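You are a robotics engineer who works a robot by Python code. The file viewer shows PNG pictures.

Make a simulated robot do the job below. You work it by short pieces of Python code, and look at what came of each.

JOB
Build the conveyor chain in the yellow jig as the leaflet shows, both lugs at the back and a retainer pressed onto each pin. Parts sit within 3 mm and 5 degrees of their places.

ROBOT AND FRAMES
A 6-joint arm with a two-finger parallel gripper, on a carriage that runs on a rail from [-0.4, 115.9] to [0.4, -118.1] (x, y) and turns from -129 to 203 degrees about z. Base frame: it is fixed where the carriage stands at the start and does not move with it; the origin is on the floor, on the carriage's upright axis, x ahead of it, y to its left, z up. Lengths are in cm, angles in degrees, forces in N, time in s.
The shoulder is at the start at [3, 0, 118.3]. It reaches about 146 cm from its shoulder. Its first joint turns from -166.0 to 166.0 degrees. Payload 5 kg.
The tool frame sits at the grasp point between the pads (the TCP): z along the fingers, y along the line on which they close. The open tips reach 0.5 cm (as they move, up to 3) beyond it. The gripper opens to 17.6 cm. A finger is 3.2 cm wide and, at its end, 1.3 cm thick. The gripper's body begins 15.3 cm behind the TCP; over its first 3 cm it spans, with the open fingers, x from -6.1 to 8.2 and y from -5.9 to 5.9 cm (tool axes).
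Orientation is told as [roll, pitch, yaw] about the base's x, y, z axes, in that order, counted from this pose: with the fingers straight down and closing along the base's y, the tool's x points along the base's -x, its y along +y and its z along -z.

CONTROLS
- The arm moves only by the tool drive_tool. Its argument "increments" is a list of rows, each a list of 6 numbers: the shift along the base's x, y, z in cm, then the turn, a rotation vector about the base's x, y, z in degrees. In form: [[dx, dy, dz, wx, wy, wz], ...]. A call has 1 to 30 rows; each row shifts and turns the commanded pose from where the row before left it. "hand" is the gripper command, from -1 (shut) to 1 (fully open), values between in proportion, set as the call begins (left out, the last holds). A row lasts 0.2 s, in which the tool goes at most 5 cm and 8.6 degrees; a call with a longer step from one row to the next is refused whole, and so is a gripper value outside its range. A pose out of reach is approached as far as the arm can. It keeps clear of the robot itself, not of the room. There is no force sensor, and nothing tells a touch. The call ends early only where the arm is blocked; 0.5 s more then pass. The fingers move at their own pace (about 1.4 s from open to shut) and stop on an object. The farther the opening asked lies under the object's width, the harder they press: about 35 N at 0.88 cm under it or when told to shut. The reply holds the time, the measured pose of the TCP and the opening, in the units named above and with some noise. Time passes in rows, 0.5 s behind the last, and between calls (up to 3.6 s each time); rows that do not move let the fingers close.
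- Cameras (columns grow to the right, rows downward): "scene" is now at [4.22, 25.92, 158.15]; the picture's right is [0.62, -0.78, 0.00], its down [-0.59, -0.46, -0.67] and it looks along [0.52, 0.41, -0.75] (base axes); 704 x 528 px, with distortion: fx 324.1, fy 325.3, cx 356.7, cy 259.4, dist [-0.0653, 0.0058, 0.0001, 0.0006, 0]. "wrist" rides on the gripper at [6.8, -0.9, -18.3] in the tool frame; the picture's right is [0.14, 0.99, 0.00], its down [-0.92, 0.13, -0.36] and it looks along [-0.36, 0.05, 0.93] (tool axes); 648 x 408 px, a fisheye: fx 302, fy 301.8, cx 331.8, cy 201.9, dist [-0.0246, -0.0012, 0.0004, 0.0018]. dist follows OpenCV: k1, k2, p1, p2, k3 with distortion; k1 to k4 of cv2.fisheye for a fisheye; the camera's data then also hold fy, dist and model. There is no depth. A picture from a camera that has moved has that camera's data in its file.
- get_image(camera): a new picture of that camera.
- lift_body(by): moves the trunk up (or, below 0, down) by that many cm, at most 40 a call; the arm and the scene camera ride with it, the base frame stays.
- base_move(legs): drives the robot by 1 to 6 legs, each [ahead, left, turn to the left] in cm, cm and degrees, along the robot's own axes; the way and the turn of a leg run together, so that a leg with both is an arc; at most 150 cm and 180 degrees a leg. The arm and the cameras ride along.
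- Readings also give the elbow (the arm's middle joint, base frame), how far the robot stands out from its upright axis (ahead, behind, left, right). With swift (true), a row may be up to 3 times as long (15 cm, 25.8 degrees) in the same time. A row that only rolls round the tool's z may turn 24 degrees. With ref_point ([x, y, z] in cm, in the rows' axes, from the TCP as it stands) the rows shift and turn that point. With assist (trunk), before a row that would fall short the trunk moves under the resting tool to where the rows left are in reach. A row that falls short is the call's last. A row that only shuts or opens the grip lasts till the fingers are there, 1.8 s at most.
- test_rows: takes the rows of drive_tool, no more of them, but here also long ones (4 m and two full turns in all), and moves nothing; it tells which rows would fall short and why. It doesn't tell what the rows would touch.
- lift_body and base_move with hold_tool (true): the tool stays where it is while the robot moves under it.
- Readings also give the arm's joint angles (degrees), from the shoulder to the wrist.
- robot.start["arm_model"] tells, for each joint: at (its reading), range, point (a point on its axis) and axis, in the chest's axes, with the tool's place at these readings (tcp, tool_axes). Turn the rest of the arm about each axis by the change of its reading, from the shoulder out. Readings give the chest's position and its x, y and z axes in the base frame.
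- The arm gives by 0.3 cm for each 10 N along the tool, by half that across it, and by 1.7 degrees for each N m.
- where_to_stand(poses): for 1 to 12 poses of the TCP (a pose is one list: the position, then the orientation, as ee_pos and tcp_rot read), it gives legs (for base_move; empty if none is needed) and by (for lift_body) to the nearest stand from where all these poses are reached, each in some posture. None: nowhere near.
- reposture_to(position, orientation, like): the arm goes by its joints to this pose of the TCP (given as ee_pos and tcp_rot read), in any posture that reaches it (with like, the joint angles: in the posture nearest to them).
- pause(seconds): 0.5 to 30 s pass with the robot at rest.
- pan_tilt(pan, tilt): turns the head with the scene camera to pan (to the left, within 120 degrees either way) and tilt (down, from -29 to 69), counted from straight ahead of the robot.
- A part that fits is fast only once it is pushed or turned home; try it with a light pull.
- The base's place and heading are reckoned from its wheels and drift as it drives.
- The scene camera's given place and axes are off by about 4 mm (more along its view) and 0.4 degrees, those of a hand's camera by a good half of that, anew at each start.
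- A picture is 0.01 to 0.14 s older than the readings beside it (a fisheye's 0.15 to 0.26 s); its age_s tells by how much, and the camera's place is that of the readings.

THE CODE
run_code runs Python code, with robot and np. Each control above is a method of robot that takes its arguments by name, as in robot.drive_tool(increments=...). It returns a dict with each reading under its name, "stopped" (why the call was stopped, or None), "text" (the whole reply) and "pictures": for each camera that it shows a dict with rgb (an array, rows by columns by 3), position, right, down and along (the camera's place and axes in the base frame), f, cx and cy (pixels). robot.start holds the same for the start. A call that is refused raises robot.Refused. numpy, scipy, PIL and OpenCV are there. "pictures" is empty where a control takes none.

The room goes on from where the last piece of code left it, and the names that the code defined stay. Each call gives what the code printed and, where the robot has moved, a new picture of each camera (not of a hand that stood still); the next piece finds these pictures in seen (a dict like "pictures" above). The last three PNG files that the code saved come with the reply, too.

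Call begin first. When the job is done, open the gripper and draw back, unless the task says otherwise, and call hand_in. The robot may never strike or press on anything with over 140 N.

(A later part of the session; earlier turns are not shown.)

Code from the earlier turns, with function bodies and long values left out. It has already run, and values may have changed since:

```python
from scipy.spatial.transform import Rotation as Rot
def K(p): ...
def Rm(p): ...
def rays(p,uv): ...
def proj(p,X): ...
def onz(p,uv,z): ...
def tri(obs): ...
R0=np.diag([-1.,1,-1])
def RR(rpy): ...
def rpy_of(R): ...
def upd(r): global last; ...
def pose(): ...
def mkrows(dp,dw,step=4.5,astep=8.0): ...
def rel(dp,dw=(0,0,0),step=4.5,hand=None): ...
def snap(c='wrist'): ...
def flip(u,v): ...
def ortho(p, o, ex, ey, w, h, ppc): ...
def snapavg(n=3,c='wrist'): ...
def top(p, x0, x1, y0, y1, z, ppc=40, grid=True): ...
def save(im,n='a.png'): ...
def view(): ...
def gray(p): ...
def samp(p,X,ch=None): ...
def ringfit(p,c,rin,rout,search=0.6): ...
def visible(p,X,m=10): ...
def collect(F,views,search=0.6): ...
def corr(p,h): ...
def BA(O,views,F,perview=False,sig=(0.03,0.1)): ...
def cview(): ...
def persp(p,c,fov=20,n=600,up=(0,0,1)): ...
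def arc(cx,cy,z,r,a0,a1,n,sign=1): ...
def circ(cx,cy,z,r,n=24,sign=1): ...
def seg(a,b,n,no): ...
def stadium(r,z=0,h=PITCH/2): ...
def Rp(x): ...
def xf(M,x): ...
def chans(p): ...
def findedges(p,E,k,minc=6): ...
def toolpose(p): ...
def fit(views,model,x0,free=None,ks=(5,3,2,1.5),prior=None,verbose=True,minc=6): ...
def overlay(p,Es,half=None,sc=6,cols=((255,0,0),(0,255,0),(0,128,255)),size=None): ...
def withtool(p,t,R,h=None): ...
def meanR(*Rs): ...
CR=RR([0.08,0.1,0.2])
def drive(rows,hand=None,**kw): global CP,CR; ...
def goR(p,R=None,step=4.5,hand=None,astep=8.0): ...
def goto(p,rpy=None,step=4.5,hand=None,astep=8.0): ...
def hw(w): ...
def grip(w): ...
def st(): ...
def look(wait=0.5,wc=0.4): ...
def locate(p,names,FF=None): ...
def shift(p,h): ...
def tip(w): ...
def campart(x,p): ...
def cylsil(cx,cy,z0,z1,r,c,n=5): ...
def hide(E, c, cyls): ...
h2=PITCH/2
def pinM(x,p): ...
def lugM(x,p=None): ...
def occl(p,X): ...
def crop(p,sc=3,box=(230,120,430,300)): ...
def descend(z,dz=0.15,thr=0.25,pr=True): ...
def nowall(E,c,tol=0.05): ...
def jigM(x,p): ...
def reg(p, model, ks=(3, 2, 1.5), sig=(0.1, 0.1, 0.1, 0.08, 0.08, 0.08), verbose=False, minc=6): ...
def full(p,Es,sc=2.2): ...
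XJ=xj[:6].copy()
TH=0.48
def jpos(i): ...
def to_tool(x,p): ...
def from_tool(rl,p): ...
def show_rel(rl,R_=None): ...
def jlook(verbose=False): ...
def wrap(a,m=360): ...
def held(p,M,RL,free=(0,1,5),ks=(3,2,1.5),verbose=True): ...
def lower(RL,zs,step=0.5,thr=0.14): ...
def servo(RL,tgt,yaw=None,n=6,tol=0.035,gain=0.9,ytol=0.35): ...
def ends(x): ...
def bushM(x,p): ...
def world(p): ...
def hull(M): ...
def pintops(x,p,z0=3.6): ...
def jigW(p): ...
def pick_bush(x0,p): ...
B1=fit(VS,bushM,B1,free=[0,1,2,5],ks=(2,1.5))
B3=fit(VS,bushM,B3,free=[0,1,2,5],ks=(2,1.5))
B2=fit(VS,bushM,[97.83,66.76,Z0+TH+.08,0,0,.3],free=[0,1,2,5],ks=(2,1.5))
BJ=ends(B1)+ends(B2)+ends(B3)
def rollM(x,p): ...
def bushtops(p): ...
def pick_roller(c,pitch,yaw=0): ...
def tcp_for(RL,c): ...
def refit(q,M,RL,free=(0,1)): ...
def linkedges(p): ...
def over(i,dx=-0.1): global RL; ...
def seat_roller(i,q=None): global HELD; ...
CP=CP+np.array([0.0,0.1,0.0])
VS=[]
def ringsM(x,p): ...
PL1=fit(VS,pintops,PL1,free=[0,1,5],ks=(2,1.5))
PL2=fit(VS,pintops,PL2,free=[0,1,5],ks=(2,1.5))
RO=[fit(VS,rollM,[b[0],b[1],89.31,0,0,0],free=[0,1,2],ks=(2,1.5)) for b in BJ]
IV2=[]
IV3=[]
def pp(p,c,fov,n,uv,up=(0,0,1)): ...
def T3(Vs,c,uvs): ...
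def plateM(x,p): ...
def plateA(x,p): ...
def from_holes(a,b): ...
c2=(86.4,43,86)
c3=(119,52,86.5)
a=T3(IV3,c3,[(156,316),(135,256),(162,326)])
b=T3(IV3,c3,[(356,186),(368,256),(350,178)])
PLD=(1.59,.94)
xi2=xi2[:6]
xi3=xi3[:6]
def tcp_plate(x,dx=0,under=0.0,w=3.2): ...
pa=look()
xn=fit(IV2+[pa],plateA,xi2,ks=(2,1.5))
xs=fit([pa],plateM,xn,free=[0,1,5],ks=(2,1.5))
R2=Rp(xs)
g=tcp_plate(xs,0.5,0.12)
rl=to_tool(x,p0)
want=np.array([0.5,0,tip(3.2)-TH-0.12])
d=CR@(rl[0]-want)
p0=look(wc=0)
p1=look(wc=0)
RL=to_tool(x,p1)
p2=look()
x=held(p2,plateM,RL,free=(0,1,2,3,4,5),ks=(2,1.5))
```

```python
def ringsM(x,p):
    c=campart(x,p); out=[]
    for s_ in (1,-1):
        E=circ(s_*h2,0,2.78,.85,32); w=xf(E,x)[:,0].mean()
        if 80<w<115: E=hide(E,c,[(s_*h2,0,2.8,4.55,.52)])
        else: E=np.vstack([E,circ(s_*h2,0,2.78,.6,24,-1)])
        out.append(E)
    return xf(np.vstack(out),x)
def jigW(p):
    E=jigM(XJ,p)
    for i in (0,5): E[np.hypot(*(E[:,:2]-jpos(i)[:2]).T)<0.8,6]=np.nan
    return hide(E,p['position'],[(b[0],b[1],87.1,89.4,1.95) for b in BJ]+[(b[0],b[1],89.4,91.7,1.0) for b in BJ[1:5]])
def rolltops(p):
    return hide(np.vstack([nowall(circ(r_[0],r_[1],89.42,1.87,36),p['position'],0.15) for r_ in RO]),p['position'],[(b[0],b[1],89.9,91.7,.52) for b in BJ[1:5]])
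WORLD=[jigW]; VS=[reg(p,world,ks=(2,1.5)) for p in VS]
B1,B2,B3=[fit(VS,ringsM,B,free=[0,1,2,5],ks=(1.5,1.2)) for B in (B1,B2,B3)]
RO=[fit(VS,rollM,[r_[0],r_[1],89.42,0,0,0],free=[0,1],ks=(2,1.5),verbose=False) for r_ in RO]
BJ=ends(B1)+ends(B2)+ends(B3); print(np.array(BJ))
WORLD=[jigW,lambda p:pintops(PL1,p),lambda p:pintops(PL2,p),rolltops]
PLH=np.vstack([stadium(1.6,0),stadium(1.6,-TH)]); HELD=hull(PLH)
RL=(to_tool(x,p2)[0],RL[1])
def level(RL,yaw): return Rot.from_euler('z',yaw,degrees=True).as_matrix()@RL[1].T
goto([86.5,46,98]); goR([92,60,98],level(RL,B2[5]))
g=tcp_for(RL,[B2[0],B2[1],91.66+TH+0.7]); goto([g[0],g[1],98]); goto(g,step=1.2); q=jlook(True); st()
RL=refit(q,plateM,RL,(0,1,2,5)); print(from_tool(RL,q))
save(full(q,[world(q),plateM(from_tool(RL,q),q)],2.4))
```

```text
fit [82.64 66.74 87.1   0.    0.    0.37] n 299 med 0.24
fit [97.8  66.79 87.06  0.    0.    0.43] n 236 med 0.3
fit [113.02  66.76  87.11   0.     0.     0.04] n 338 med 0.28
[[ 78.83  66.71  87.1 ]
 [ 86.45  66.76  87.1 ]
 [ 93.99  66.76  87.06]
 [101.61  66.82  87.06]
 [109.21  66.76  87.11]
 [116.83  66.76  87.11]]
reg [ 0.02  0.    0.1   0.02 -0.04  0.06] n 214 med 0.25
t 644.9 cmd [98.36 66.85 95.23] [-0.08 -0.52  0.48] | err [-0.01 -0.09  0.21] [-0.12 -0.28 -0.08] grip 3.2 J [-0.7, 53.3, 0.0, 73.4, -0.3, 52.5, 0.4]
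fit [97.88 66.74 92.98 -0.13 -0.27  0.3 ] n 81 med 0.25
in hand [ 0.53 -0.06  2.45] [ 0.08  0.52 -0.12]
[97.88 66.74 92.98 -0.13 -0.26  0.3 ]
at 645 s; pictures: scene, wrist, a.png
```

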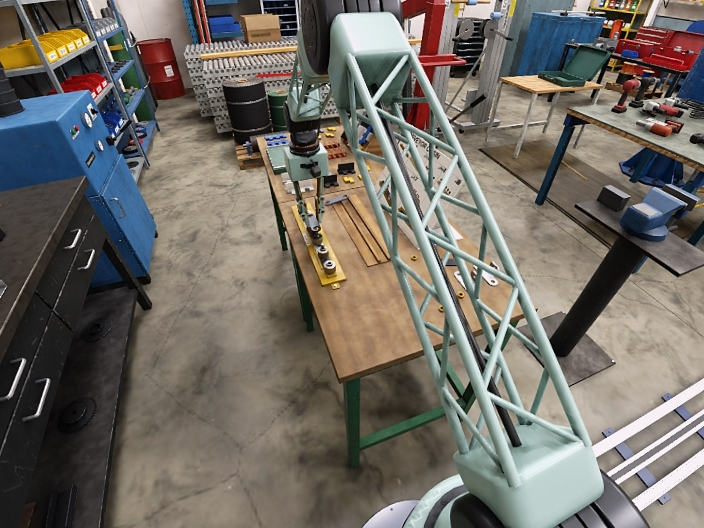

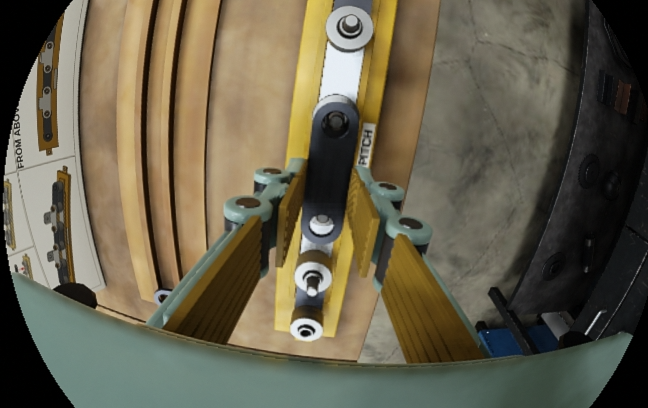

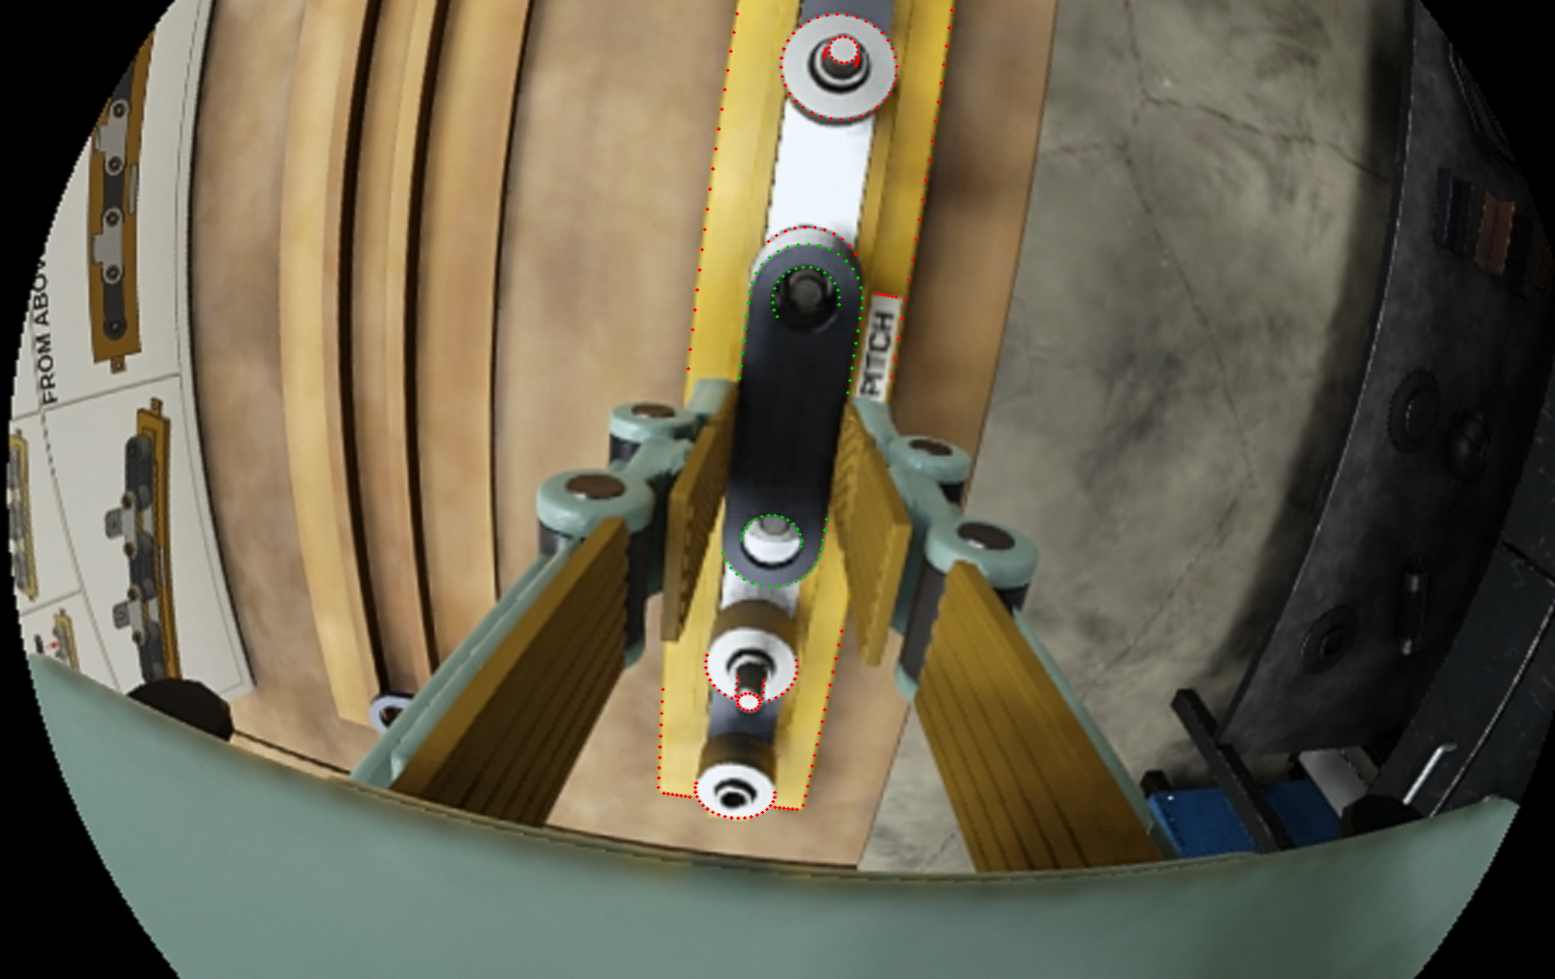

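```python
RL=(np.array([0.545,-0.06,2.41]),RL[1])
def seat_plate(B,q):
    x=from_tool(RL,q); e=B[:2]-x[:2]; rel([e[0],e[1],0]); rel([0,0,90.75-x[2]],step=0.7)
    p,x=servo(RL,B,B[5],tol=0.05,gain=0.75)
    p=lower(RL,[-0.2,-0.2,-0.2,-0.15,-0.15,-0.12])
    return p
p=seat_plate(B2,q)
save(crop(p,5,(245,80,415,260)))
```

```text
servo [97.81 66.77 90.76 -0.05 -0.32  0.3 ] err [-0.01  0.02] 0.13 h [-0.01  0.    0.03 -0.01 -0.04  0.03]
cmd z 92.76 lag [ 0.03 -0.05  0.19] part [97.82 66.78 90.53 -0.12 -0.3   0.31] w 3.2
cmd z 92.56 lag [ 0.03 -0.06  0.2 ] part [97.82 66.78 90.34 -0.08 -0.31  0.3 ] w 3.2
cmd z 92.36 lag [ 0.02 -0.06  0.19] part [97.81 66.78 90.13 -0.09 -0.31  0.31] w 3.2
cmd z 92.21 lag [ 0.01 -0.06  0.31] part [97.79 66.77 90.11 -0.17 -0.08  0.31] w 3.2
contact
at 651 s; pictures: scene, wrist, a.png
```

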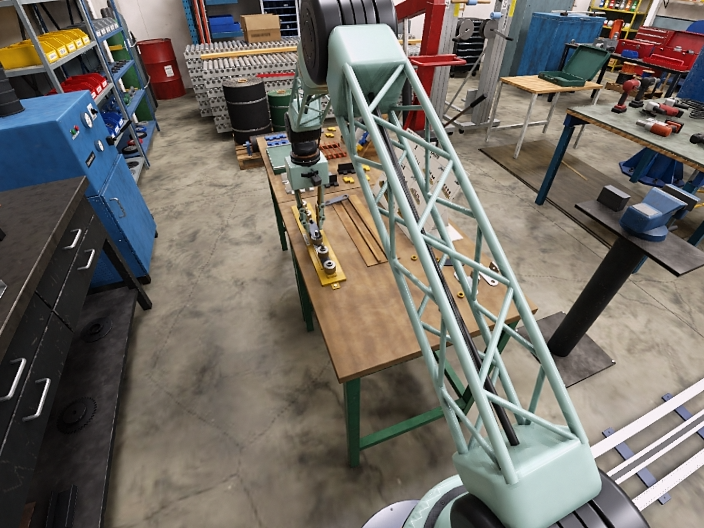

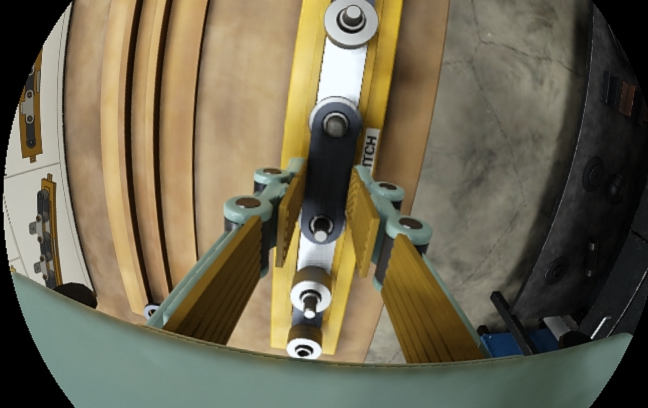

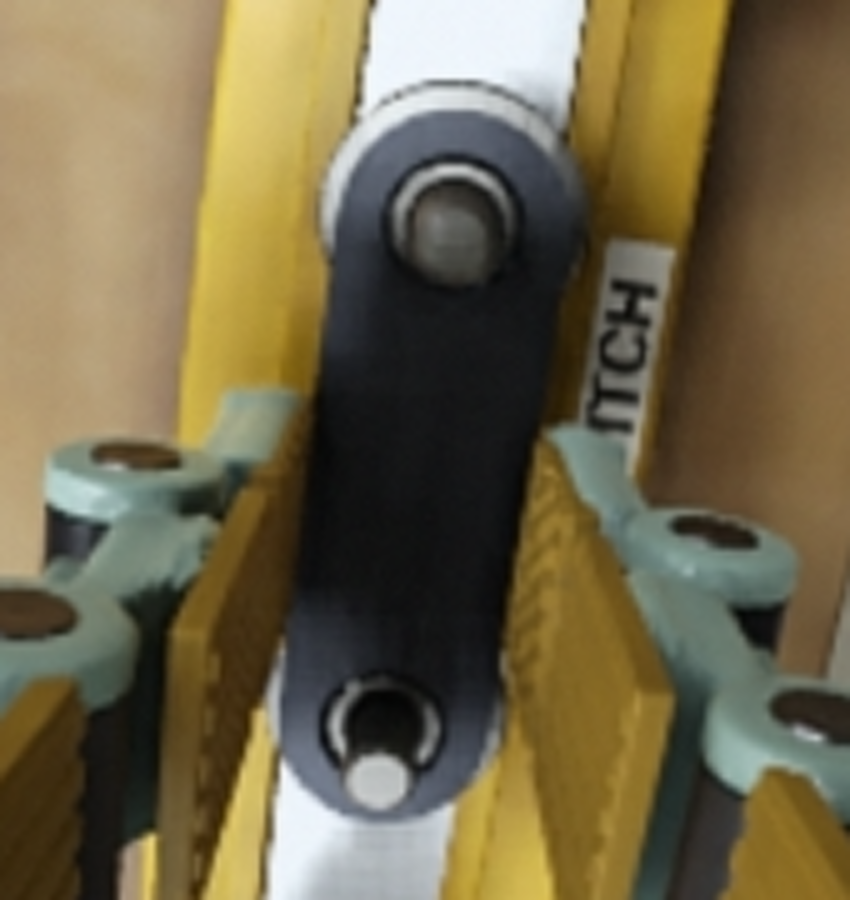

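```python
for i in range(3):
    p=lower(RL,[-0.12],thr=1); x=fit([p],plateM,from_tool(RL,p),free=[0,1,2,4,5],ks=(1.5,1.5))
```

```text
cmd z 92.09 lag [ 0.02 -0.06  0.41] part [97.78 66.77 90.08 -0.18  0.19  0.31] w 3.2
fit [97.81 66.77 90.13 -0.18  1.13 -0.05] n 81 med 0.34
cmd z 91.97 lag [ 0.01 -0.06  0.5 ] part [97.78 66.77 90.05 -0.19  0.29  0.3 ] w 3.2
fit [97.8  66.77 90.08 -0.19  1.07 -0.16] n 82 med 0.31
cmd z 91.85 lag [ 0.01 -0.05  0.58] part [97.78 66.77 90.02 -0.34  0.19  0.31] w 3.2
fit [97.8  66.79 89.83 -0.34 -0.63  0.09] n 84 med 0.25
at 653 s; pictures: scene, wrist
```

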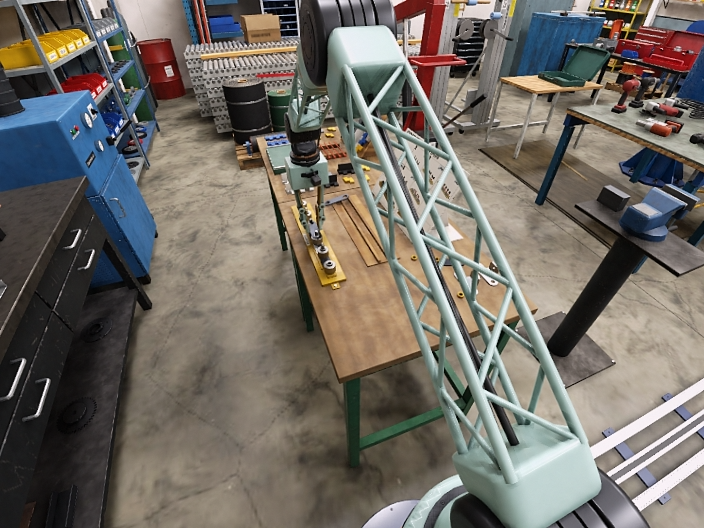

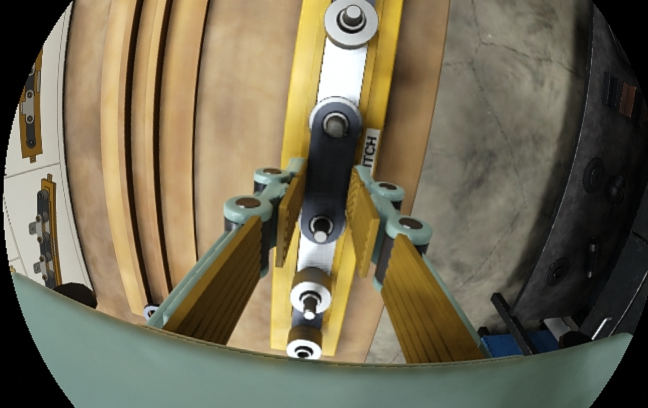

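```python
rel([0,0,0.35],step=0.3); grip(4.6); HELD=None; rel([0,0,6],step=1.5)
VS=[]
goto([98,65.5,98],[0,0,0],hand=1); VS.append(jlook())
goto([98,66.7,97],[0,0,-90]); VS.append(jlook())
goto([98,72,97],[0,-45,-90]); VS.append(jlook())
xi=fit(VS,plateM,[97.8,66.78,89.92,0,0,0.3],ks=(2,1.5))
save(persp(VS[2],(97.8,66.7,89),24,1500)[400:1100])
```

```text
fit [97.86 66.78 89.98  0.86  0.59 -0.07] n 252 med 0.32
at 663 s; pictures: scene, wrist, a.png
```

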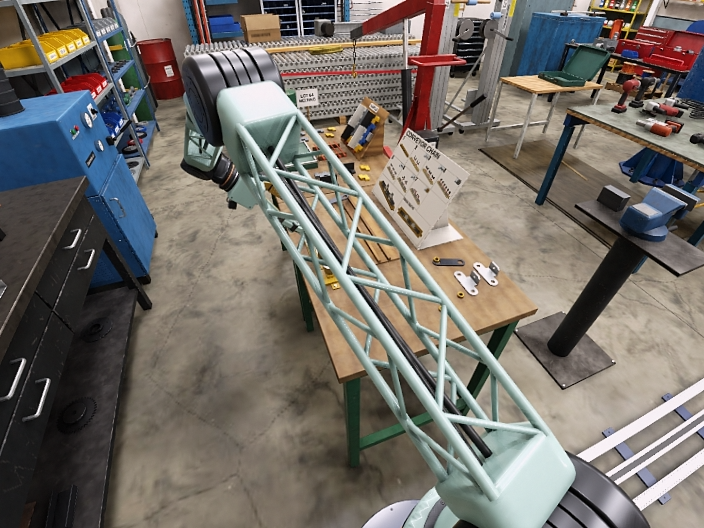

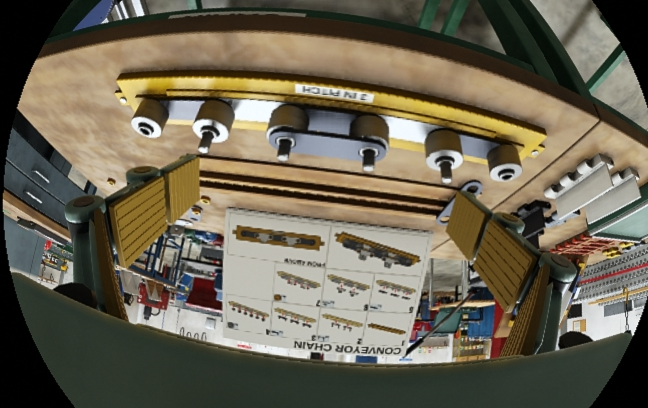

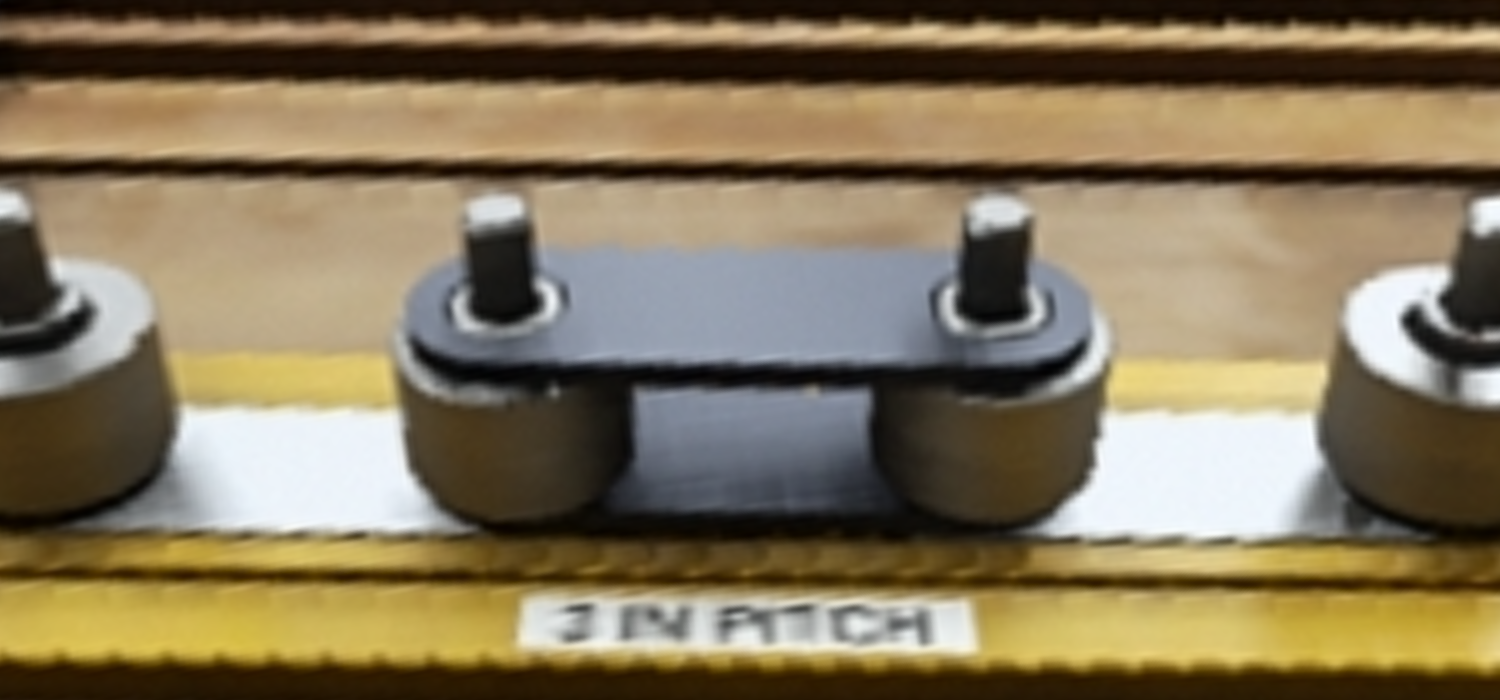

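```python
IP2=xi.copy(); IP2[3:5]=0; IP2[2]=89.95
ROLLVIS=[0,1,4,5]
def rolltops(p):
    return hide(np.vstack([nowall(circ(RO[i][0],RO[i][1],89.42,1.87,36),p['position'],0.15) for i in ROLLVIS]),p['position'],[(b[0],b[1],89.9,91.7,.52) for b in BJ[1:5]])
WORLD=[jigW,lambda p:pintops(PL1,p),lambda p:pintops(PL2,p),rolltops]
goto([104,62,99],[0,0,-90]); IV=[]
goto([110,58,98],[0,0,-90]); IV.append(jlook(True))
goto([116,58,97],[0,-12,0]); IV.append(jlook(True))
goto([117,57,96],[10,-12,-60]); IV.append(jlook(True))
xi3=fit(IV,plateA,xi3,ks=(3,2,1.5)); print(Rp(xi3)[:,2])
R3=Rp(xi3); n3=R3[:,2]; u3=R3[:,1]; v3=-R3[:,0]; print(u3,v3)
print('low end bottom z',(xi3[:3]+R3@[-5.41,0,-TH])[2])
Rpush=Rot.from_rotvec(-15*v3,degrees=True).as_matrix()@np.c_[-u3,v3,-n3]; print(rpy_of(Rpush),np.linalg.det(Rpush))
edge=np.array([1.6,0,tip(1.0)])
e0=xi3[:3]+u3*2.3+v3*0.2-n3*0.28; g=e0-Rpush@edge; print(g)
rows=mkrows(g+[0,0,3]-CP,Rot.from_matrix(Rpush@CR.T).as_rotvec(degrees=True))+[[0,0,-3,0,0,0]]
print(robot.test_rows(increments=rows)['text'])
```

```text
reg [ 0.12 -0.    0.03 -0.02 -0.01  0.05] n 369 med 0.21
reg [-0.06  0.02 -0.02  0.   -0.03  0.08] n 147 med 0.15
reg [-0.05 -0.01  0.03 -0.02 -0.01 -0.05] n 107 med 0.18
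fit [118.65  52.03  86.63   3.4  -15.59 -98.83] n 396 med 0.16
[-0.02  0.27  0.96]
[ 0.99 -0.14  0.06] [ 0.15  0.95 -0.27]
low end bottom z 84.71194259571277
[-16.38 -17.71  -3.72] 0.9999999999999999
[121.72  52.57  89.47]
every row is in reach
at 672 s; pictures: scene, wrist
```

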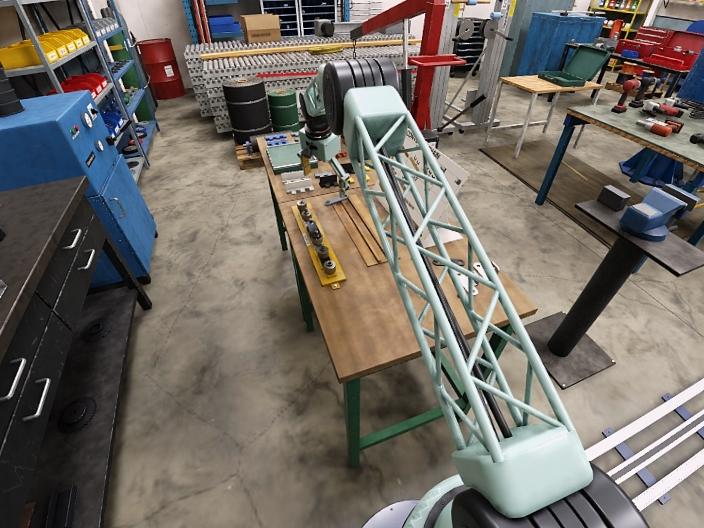

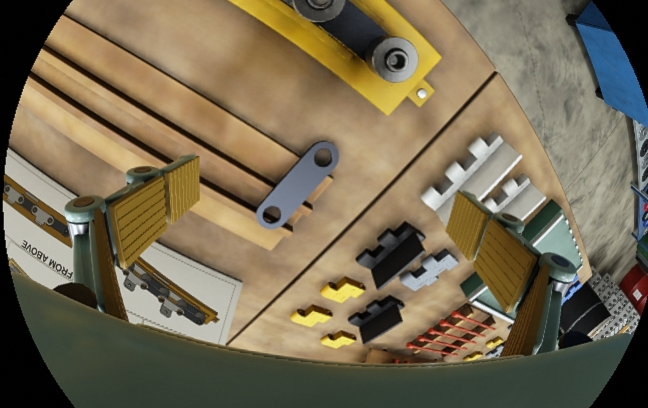

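```python
n3=np.array([0,0.268,0.9634]); v3=v3-n3*(v3@n3); v3/=np.linalg.norm(v3); u3=np.cross(v3,n3)
Rpush=Rot.from_rotvec(-16*v3,degrees=True).as_matrix()@np.c_[-u3,v3,-n3]
e0=xi3[:3]+u3*2.3+v3*0.2-n3*0.17; g=e0-Rpush@edge
goR(g+[-1,0,5],Rpush,hand=hw(1.0)); grip(1.0); goR(g+[0,0,1.2],step=1.5); p=jlook(True); st()
lag=toolpose(p)[0]-CP; print(lag)
goR(g-lag,step=0.4); p0=jlook(); st(); print(toolpose(p0)[0]-g)
rel([-3,0,0],step=0.4); p1=jlook(); st(); print(toolpose(p1)[0]-g)
save(np.hstack([crop(p,3,(230,80,430,260)) for p in (p0,p1)]))
```

```text
reg [-0.08 -0.05 -0.05  0.    0.03  0.03] n 75 med 0.18
t 676.2 cmd [121.71  52.58  90.74] [-16.15 -17.68  -3.79] | err [-0.1  -0.02  0.3 ] [ 0.11 -0.53 -0.06] grip 0.96 J [1.7, 73.6, 0.0, 35.0, -20.4, 55.5, 14.0]
[-0.12 -0.04  0.09]
t 678.0 cmd [121.84  52.62  89.45] [-16.15 -17.68  -3.79] | err [-0.11 -0.05  0.3 ] [ 0.02 -0.43 -0.09] grip 0.96 J [1.7, 74.5, 0.0, 34.5, -20.5, 55.2, 14.2]
[ 0.05  0.04 -0.06]
t 680.5 cmd [118.84  52.62  89.45] [-16.15 -17.68  -3.79] | err [-0.09 -0.03  0.2 ] [ 0.01 -0.53 -0.09] grip 0.96 J [1.7, 69.5, 0.0, 46.3, -22.5, 48.8, 17.3]
[-3.    0.02  0.04]
at 681 s; pictures: scene, wrist, a.png
```

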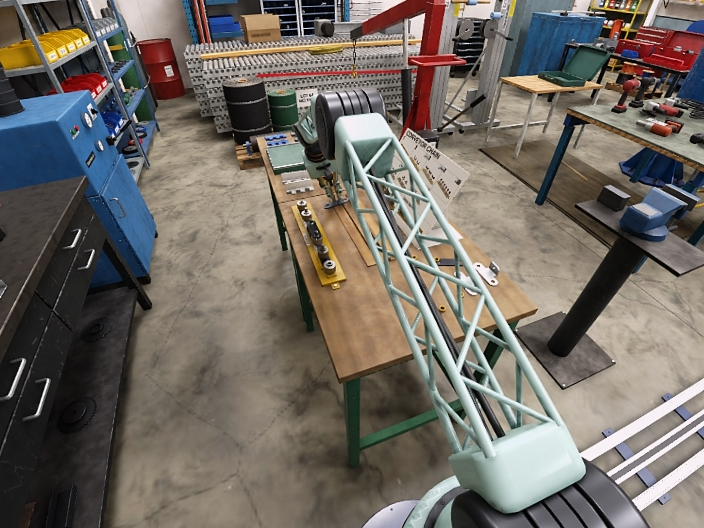

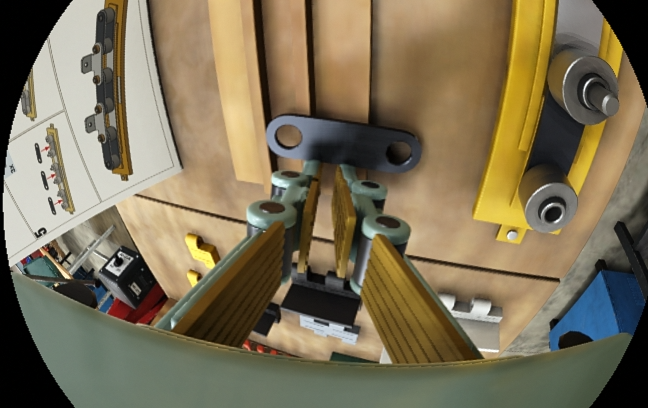

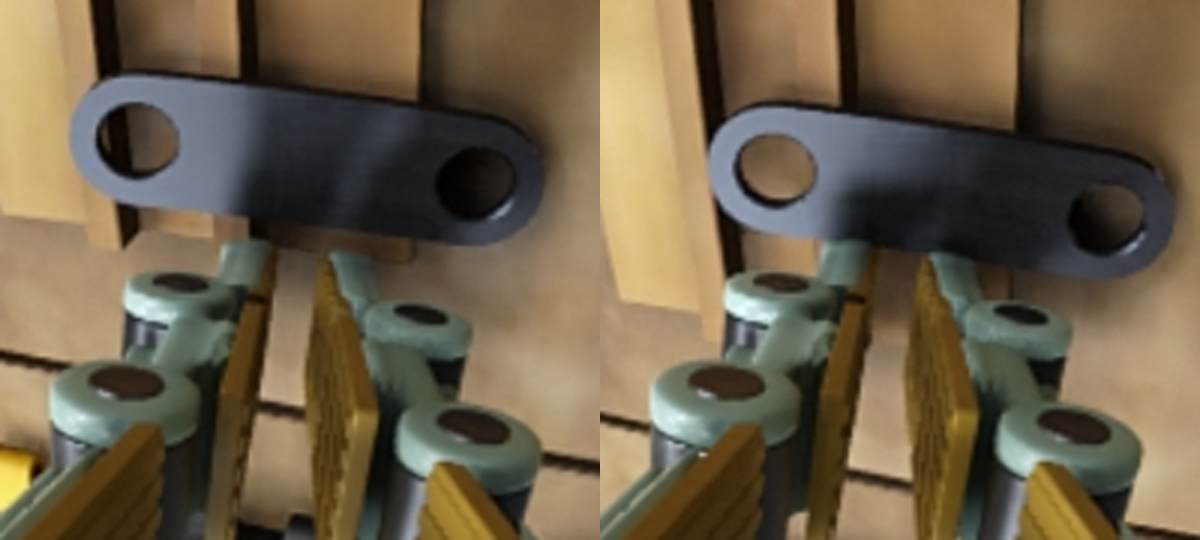

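```python
rel([-5,0,0.0],step=0.4); p1=jlook(); st()
rel([0.6,0,0.3],step=0.4); rel([0,0,5],step=1.5); grip(9)
IV=[jlook(True)]
goto([108,56,97],[0,0,-90]); IV.append(jlook(True))
goto([110,55,95],[3,-15,-98]); IV.append(jlook(True))
x0=xi3+[-7.3,0.6,0,0,0,0]; x0=fit(IV[1:2],plateA,x0,free=[0,1,5],ks=(8,6,4,2))
xi3n=fit(IV,plateA,x0,ks=(4,3,2,1.5)); print(Rp(xi3n)[:,2])
save(np.hstack([overlay(p,plateA(xi3n,p),size=500) for p in IV]))
```

```text
t 684.0 cmd [113.84  52.62  89.45] [-16.15 -17.68  -3.79] | err [ 0.05 -0.09  0.34] [ 0.01 -0.63 -0.09] grip 0.96 J [1.8, 63.8, 0.0, 60.2, -25.8, 41.3, 21.9]
reg [-0.07  0.    0.01 -0.01 -0.02  0.04] n 102 med 0.21
reg [-0.07  0.   -0.02 -0.03  0.14  0.02] n 371 med 0.19
reg [-0.03 -0.03  0.05 -0.01  0.05 -0.01] n 169 med 0.14
fit [ 111.34   51.99   86.63    3.4   -15.59 -105.64] n 52 med 0.8
fit [ 111.27   51.9    86.57   -9.7    -9.64 -104.24] n 113 med 0.58
[0.2  0.12 0.97]
at 693 s; pictures: scene, wrist, a.png
```

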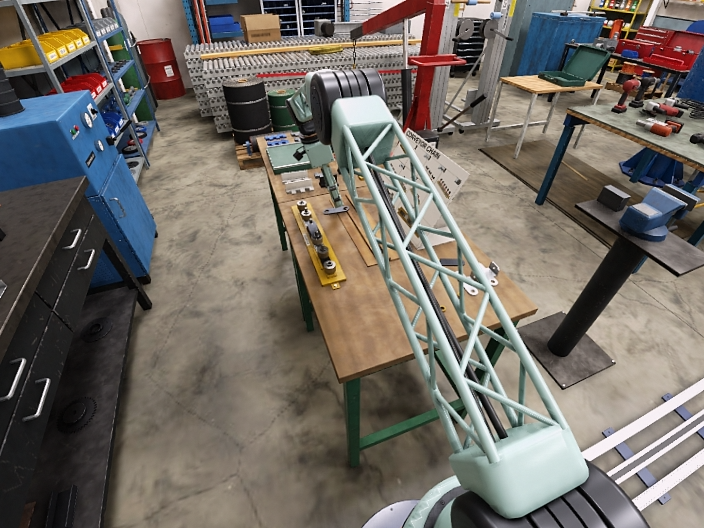

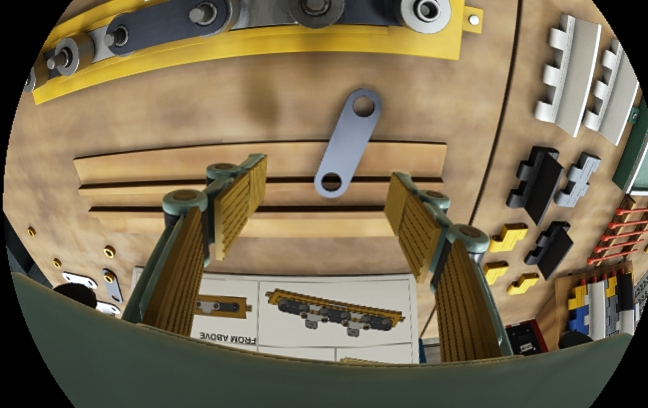

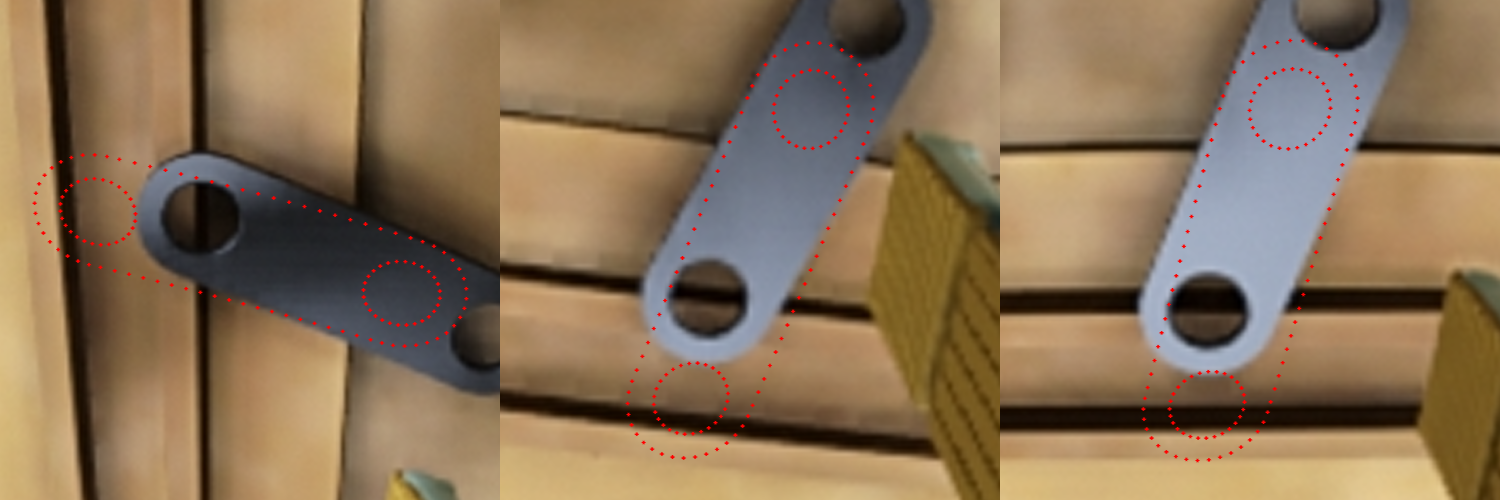

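```python
a=onz(IV[2],[(363,104)],85.7)[0]; b=onz(IV[2],[(331,182)],87.2)[0]; x0=from_holes(a,b); x0[3]=3; print(x0)
xi3n=fit(IV,plateA,x0,ks=(5,4,3,2,1.5)); R3=Rp(xi3n); print(R3[:,2])
print('low end bottom z',(xi3n[:3]+R3@[-5.41,0,-TH])[2],'bottom plane at y=54.26,50.5',[xi3n[2]-TH/R3[2,2]-(y-xi3n[1])*R3[1,2]/R3[2,2] for y in (54.26,50.5)])
save(np.hstack([overlay(p,plateA(xi3n,p),size=500) for p in IV]))
```

```text
len 7.760838476646847
[ 111.75   54.5    86.45    3.    -11.14 -111.28]
fit [ 111.79   54.33   86.34    4.21  -11.22 -112.2 ] n 396 med 0.18
[0.01 0.21 0.98]
low end bottom z 84.82188061333561 bottom plane at y=54.26,50.5 [np.float64(85.86873742858226), np.float64(86.6656373016356)]
at 693 s; pictures: a.png
```

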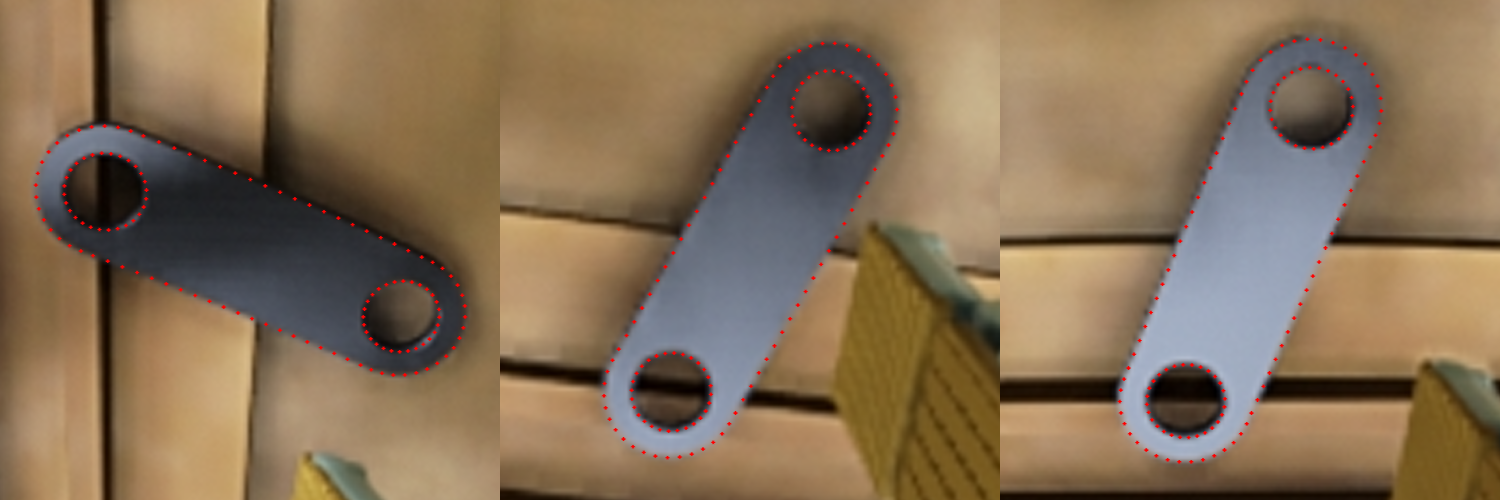

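```python
def pick_plate(xs,dx,under):
    R2=Rp(xs); g=tcp_plate(xs,dx,under)
    goR(g+R2@[0,0,3.5],R2@R0,hand=hw(4.2),step=2); grip(4.2)
    goR(g+R2@[0,0,0.6],step=1); p0=look(wc=0); st()
    x=fit([p0],plateM,xs,free=[0,1,2,5],ks=(3,2,1.5)); rl=to_tool(x,p0); show_rel(rl)
    want=np.array([dx,-0.05,tip(3.2)-TH-under]); d=CR@(rl[0]-want); print(d); assert np.abs(d).max()<1.1
    rel(d,step=0.4); p0=look(wc=0); st(); x=fit([p0],plateM,x,free=[0,1,2,5],ks=(2,1.5)); show_rel(to_tool(x,p0))
    grip(0); p1=look(wc=0); st(); x=fit([p1],plateM,x,free=[0,1,2,5],ks=(2,1.5)); RL=to_tool(x,p1); show_rel(RL)
    rel([0,0,2.5],step=0.8); p2=look(); x=held(p2,plateM,RL,free=(0,1,2,5),ks=(2,1.5)); r2=to_tool(x,p2); show_rel(r2)
    save(np.hstack([crop(p,3,(245,90,415,260)) for p in (p0,p1,p2)]))
    return ((RL[0]+r2[0])/2,r2[1])
RL=pick_plate(xi3n,-0.45,0.08); HELD=hull(PLH)
```

```text
t 695.5 cmd [111.98  55.37  89.19] [   4.21  -11.22 -112.2 ] | err [-0.18 -0.06  0.22] [-0.26  0.11 -0.2 ] grip 4.23 J [1.7, 72.9, 0.0, 35.9, -13.0, 71.6, 114.3]
fit [ 111.76   54.36   86.51    4.21  -11.22 -111.97] n 106 med 0.22
in hand [-0.31  0.01  3.04] [0.06 0.32 0.44]
[ 0.11 -0.03 -0.65]
t 696.8 cmd [112.08  55.34  88.55] [   4.21  -11.22 -112.2 ] | err [-0.1 -0.1  0.2] [-0.26  0.11 -0.2 ] grip 4.23 J [1.7, 73.4, 0.0, 35.5, -13.0, 71.5, 114.3]
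fit [ 111.79   54.3    86.5     4.21  -11.22 -111.95] n 105 med 0.2
in hand [-0.42 -0.04  2.45] [0.03 0.37 0.46]
t 698.0 cmd [112.08  55.34  88.55] [   4.21  -11.22 -112.2 ] | err [-0.11 -0.1   0.2 ] [-0.26  0.11 -0.2 ] grip 3.19 J [1.7, 73.4, 0.0, 35.5, -12.9, 71.5, 114.3]
fit [ 111.76   54.31   86.5     4.21  -11.22 -112.22] n 80 med 0.2
in hand [-0.43 -0.06  2.46] [-0.02  0.33  0.19]
fit [ 111.83   54.41   88.7     4.21  -11.19 -112.04] n 81 med 0.23
in hand [-0.45 -0.05  2.57] [0.02 0.34 0.35]
at 700 s; pictures: scene, wrist, a.png
```

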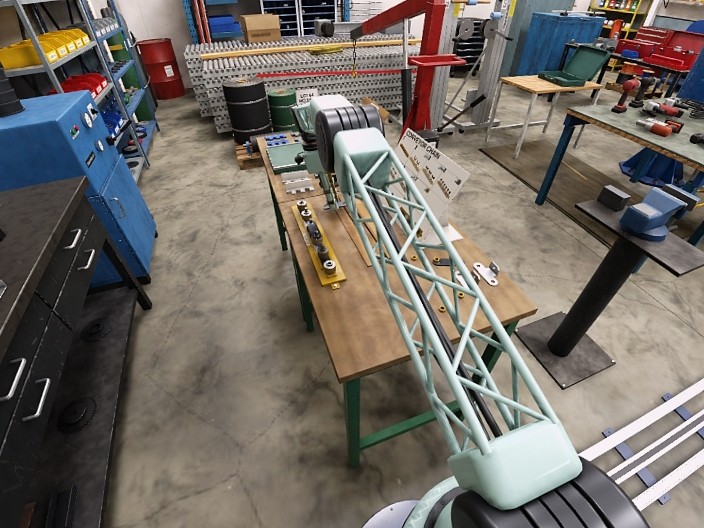

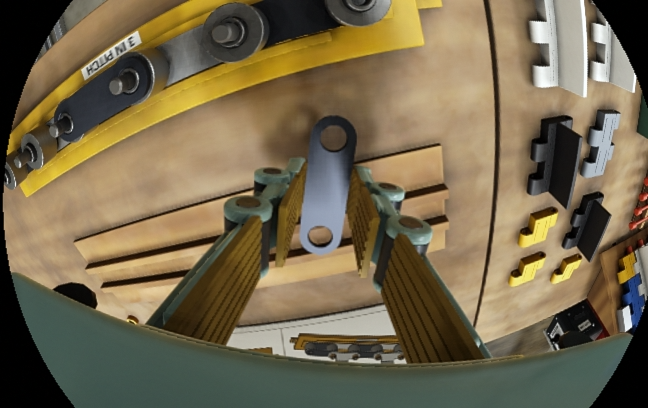

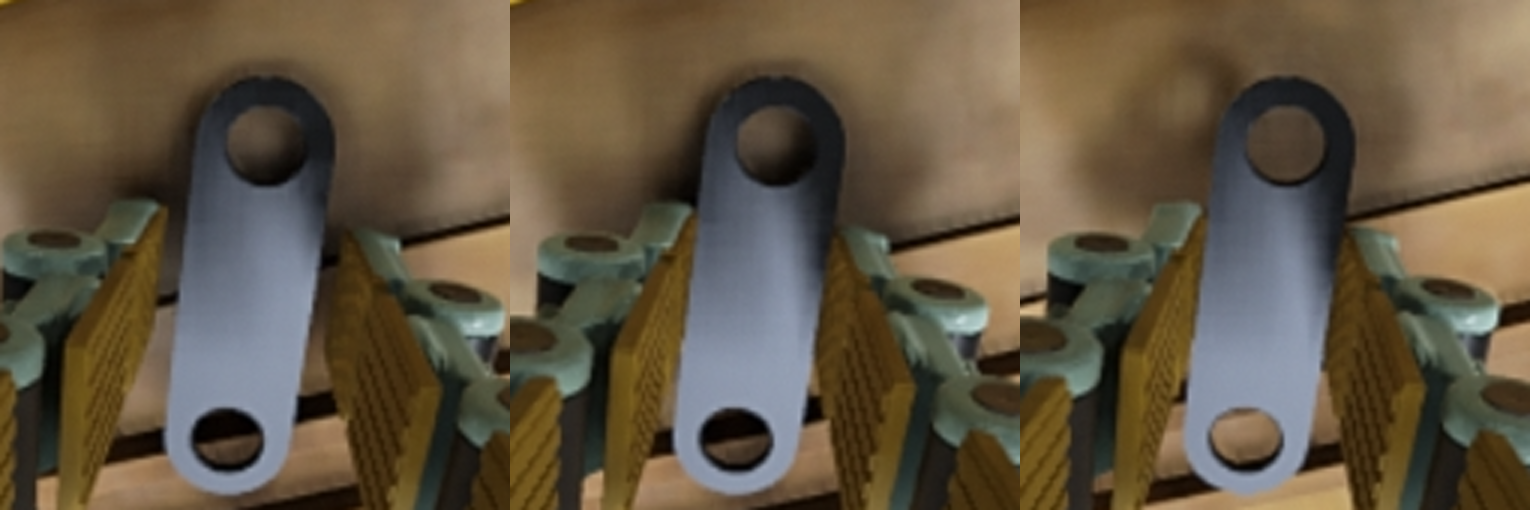

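```python
goto([108,56,98]); goR([108,64,97],level(RL,B3[5]))
g=tcp_for(RL,[B3[0],B3[1],91.66+TH+0.6]); goto([g[0],g[1],96.5],step=2); goto(g,step=0.8); q=jlook(True); st()
r2=refit(q,plateM,RL,(0,1,5)); RL=r2; print(from_tool(RL,q))
save(full(q,[world(q),plateM(from_tool(RL,q),q)],2.4),'b.png')
p=seat_plate(B3,q)
save(crop(p,5,(245,90,415,270)))
```

```text
reg [-0.09 -0.03 -0.07 -0.02 -0.03 -0.  ] n 86 med 0.25
t 706.3 cmd [112.57  66.82  95.25] [-0.02 -0.34 -0.31] | err [-0.15  0.02  0.35] [ 0.01 -0.46 -0.19] grip 3.19 J [-0.6, 69.8, 0.0, 34.9, 0.0, 74.5, 0.9]
fit [112.87  66.73  92.85   0.04  -0.54  -0.62] n 80 med 0.24
in hand [-0.42 -0.05  2.51] [ 0.01  0.34 -0.1 ]
[112.87  66.73  92.85   0.04  -0.54  -0.62]
servo [113.09  66.72  90.79  -0.03  -0.61  -0.56] err [-0.07  0.04] 0.6 h [-0.01 -0.04  0.05 -0.01 -0.07  0.02]
servo [113.02  66.74  90.7    0.08  -0.64  -0.08] err [0.   0.02] 0.13 h [-0.07 -0.09 -0.1  -0.02 -0.06  0.02]
cmd z 92.95 lag [-0.1  -0.06  0.05] part [113.02  66.76  90.5    0.07  -0.67  -0.  ] w 3.19
cmd z 92.75 lag [-0.1  -0.06  0.13] part [113.02  66.76  90.38   0.08  -0.64  -0.04] w 3.19
cmd z 92.55 lag [-0.1  -0.07  0.12] part [113.02  66.75  90.16   0.08  -0.64  -0.04] w 3.19
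cmd z 92.4 lag [-0.1  -0.06  0.14] part [113.02  66.75  90.04   0.04  -0.67  -0.04] w 3.19
cmd z 92.25 lag [-0.12 -0.07  0.2 ] part [112.99  66.74  89.95   0.04  -0.5   -0.03] w 3.19
contact
at 715 s; pictures: scene, wrist, b.png, a.png
```

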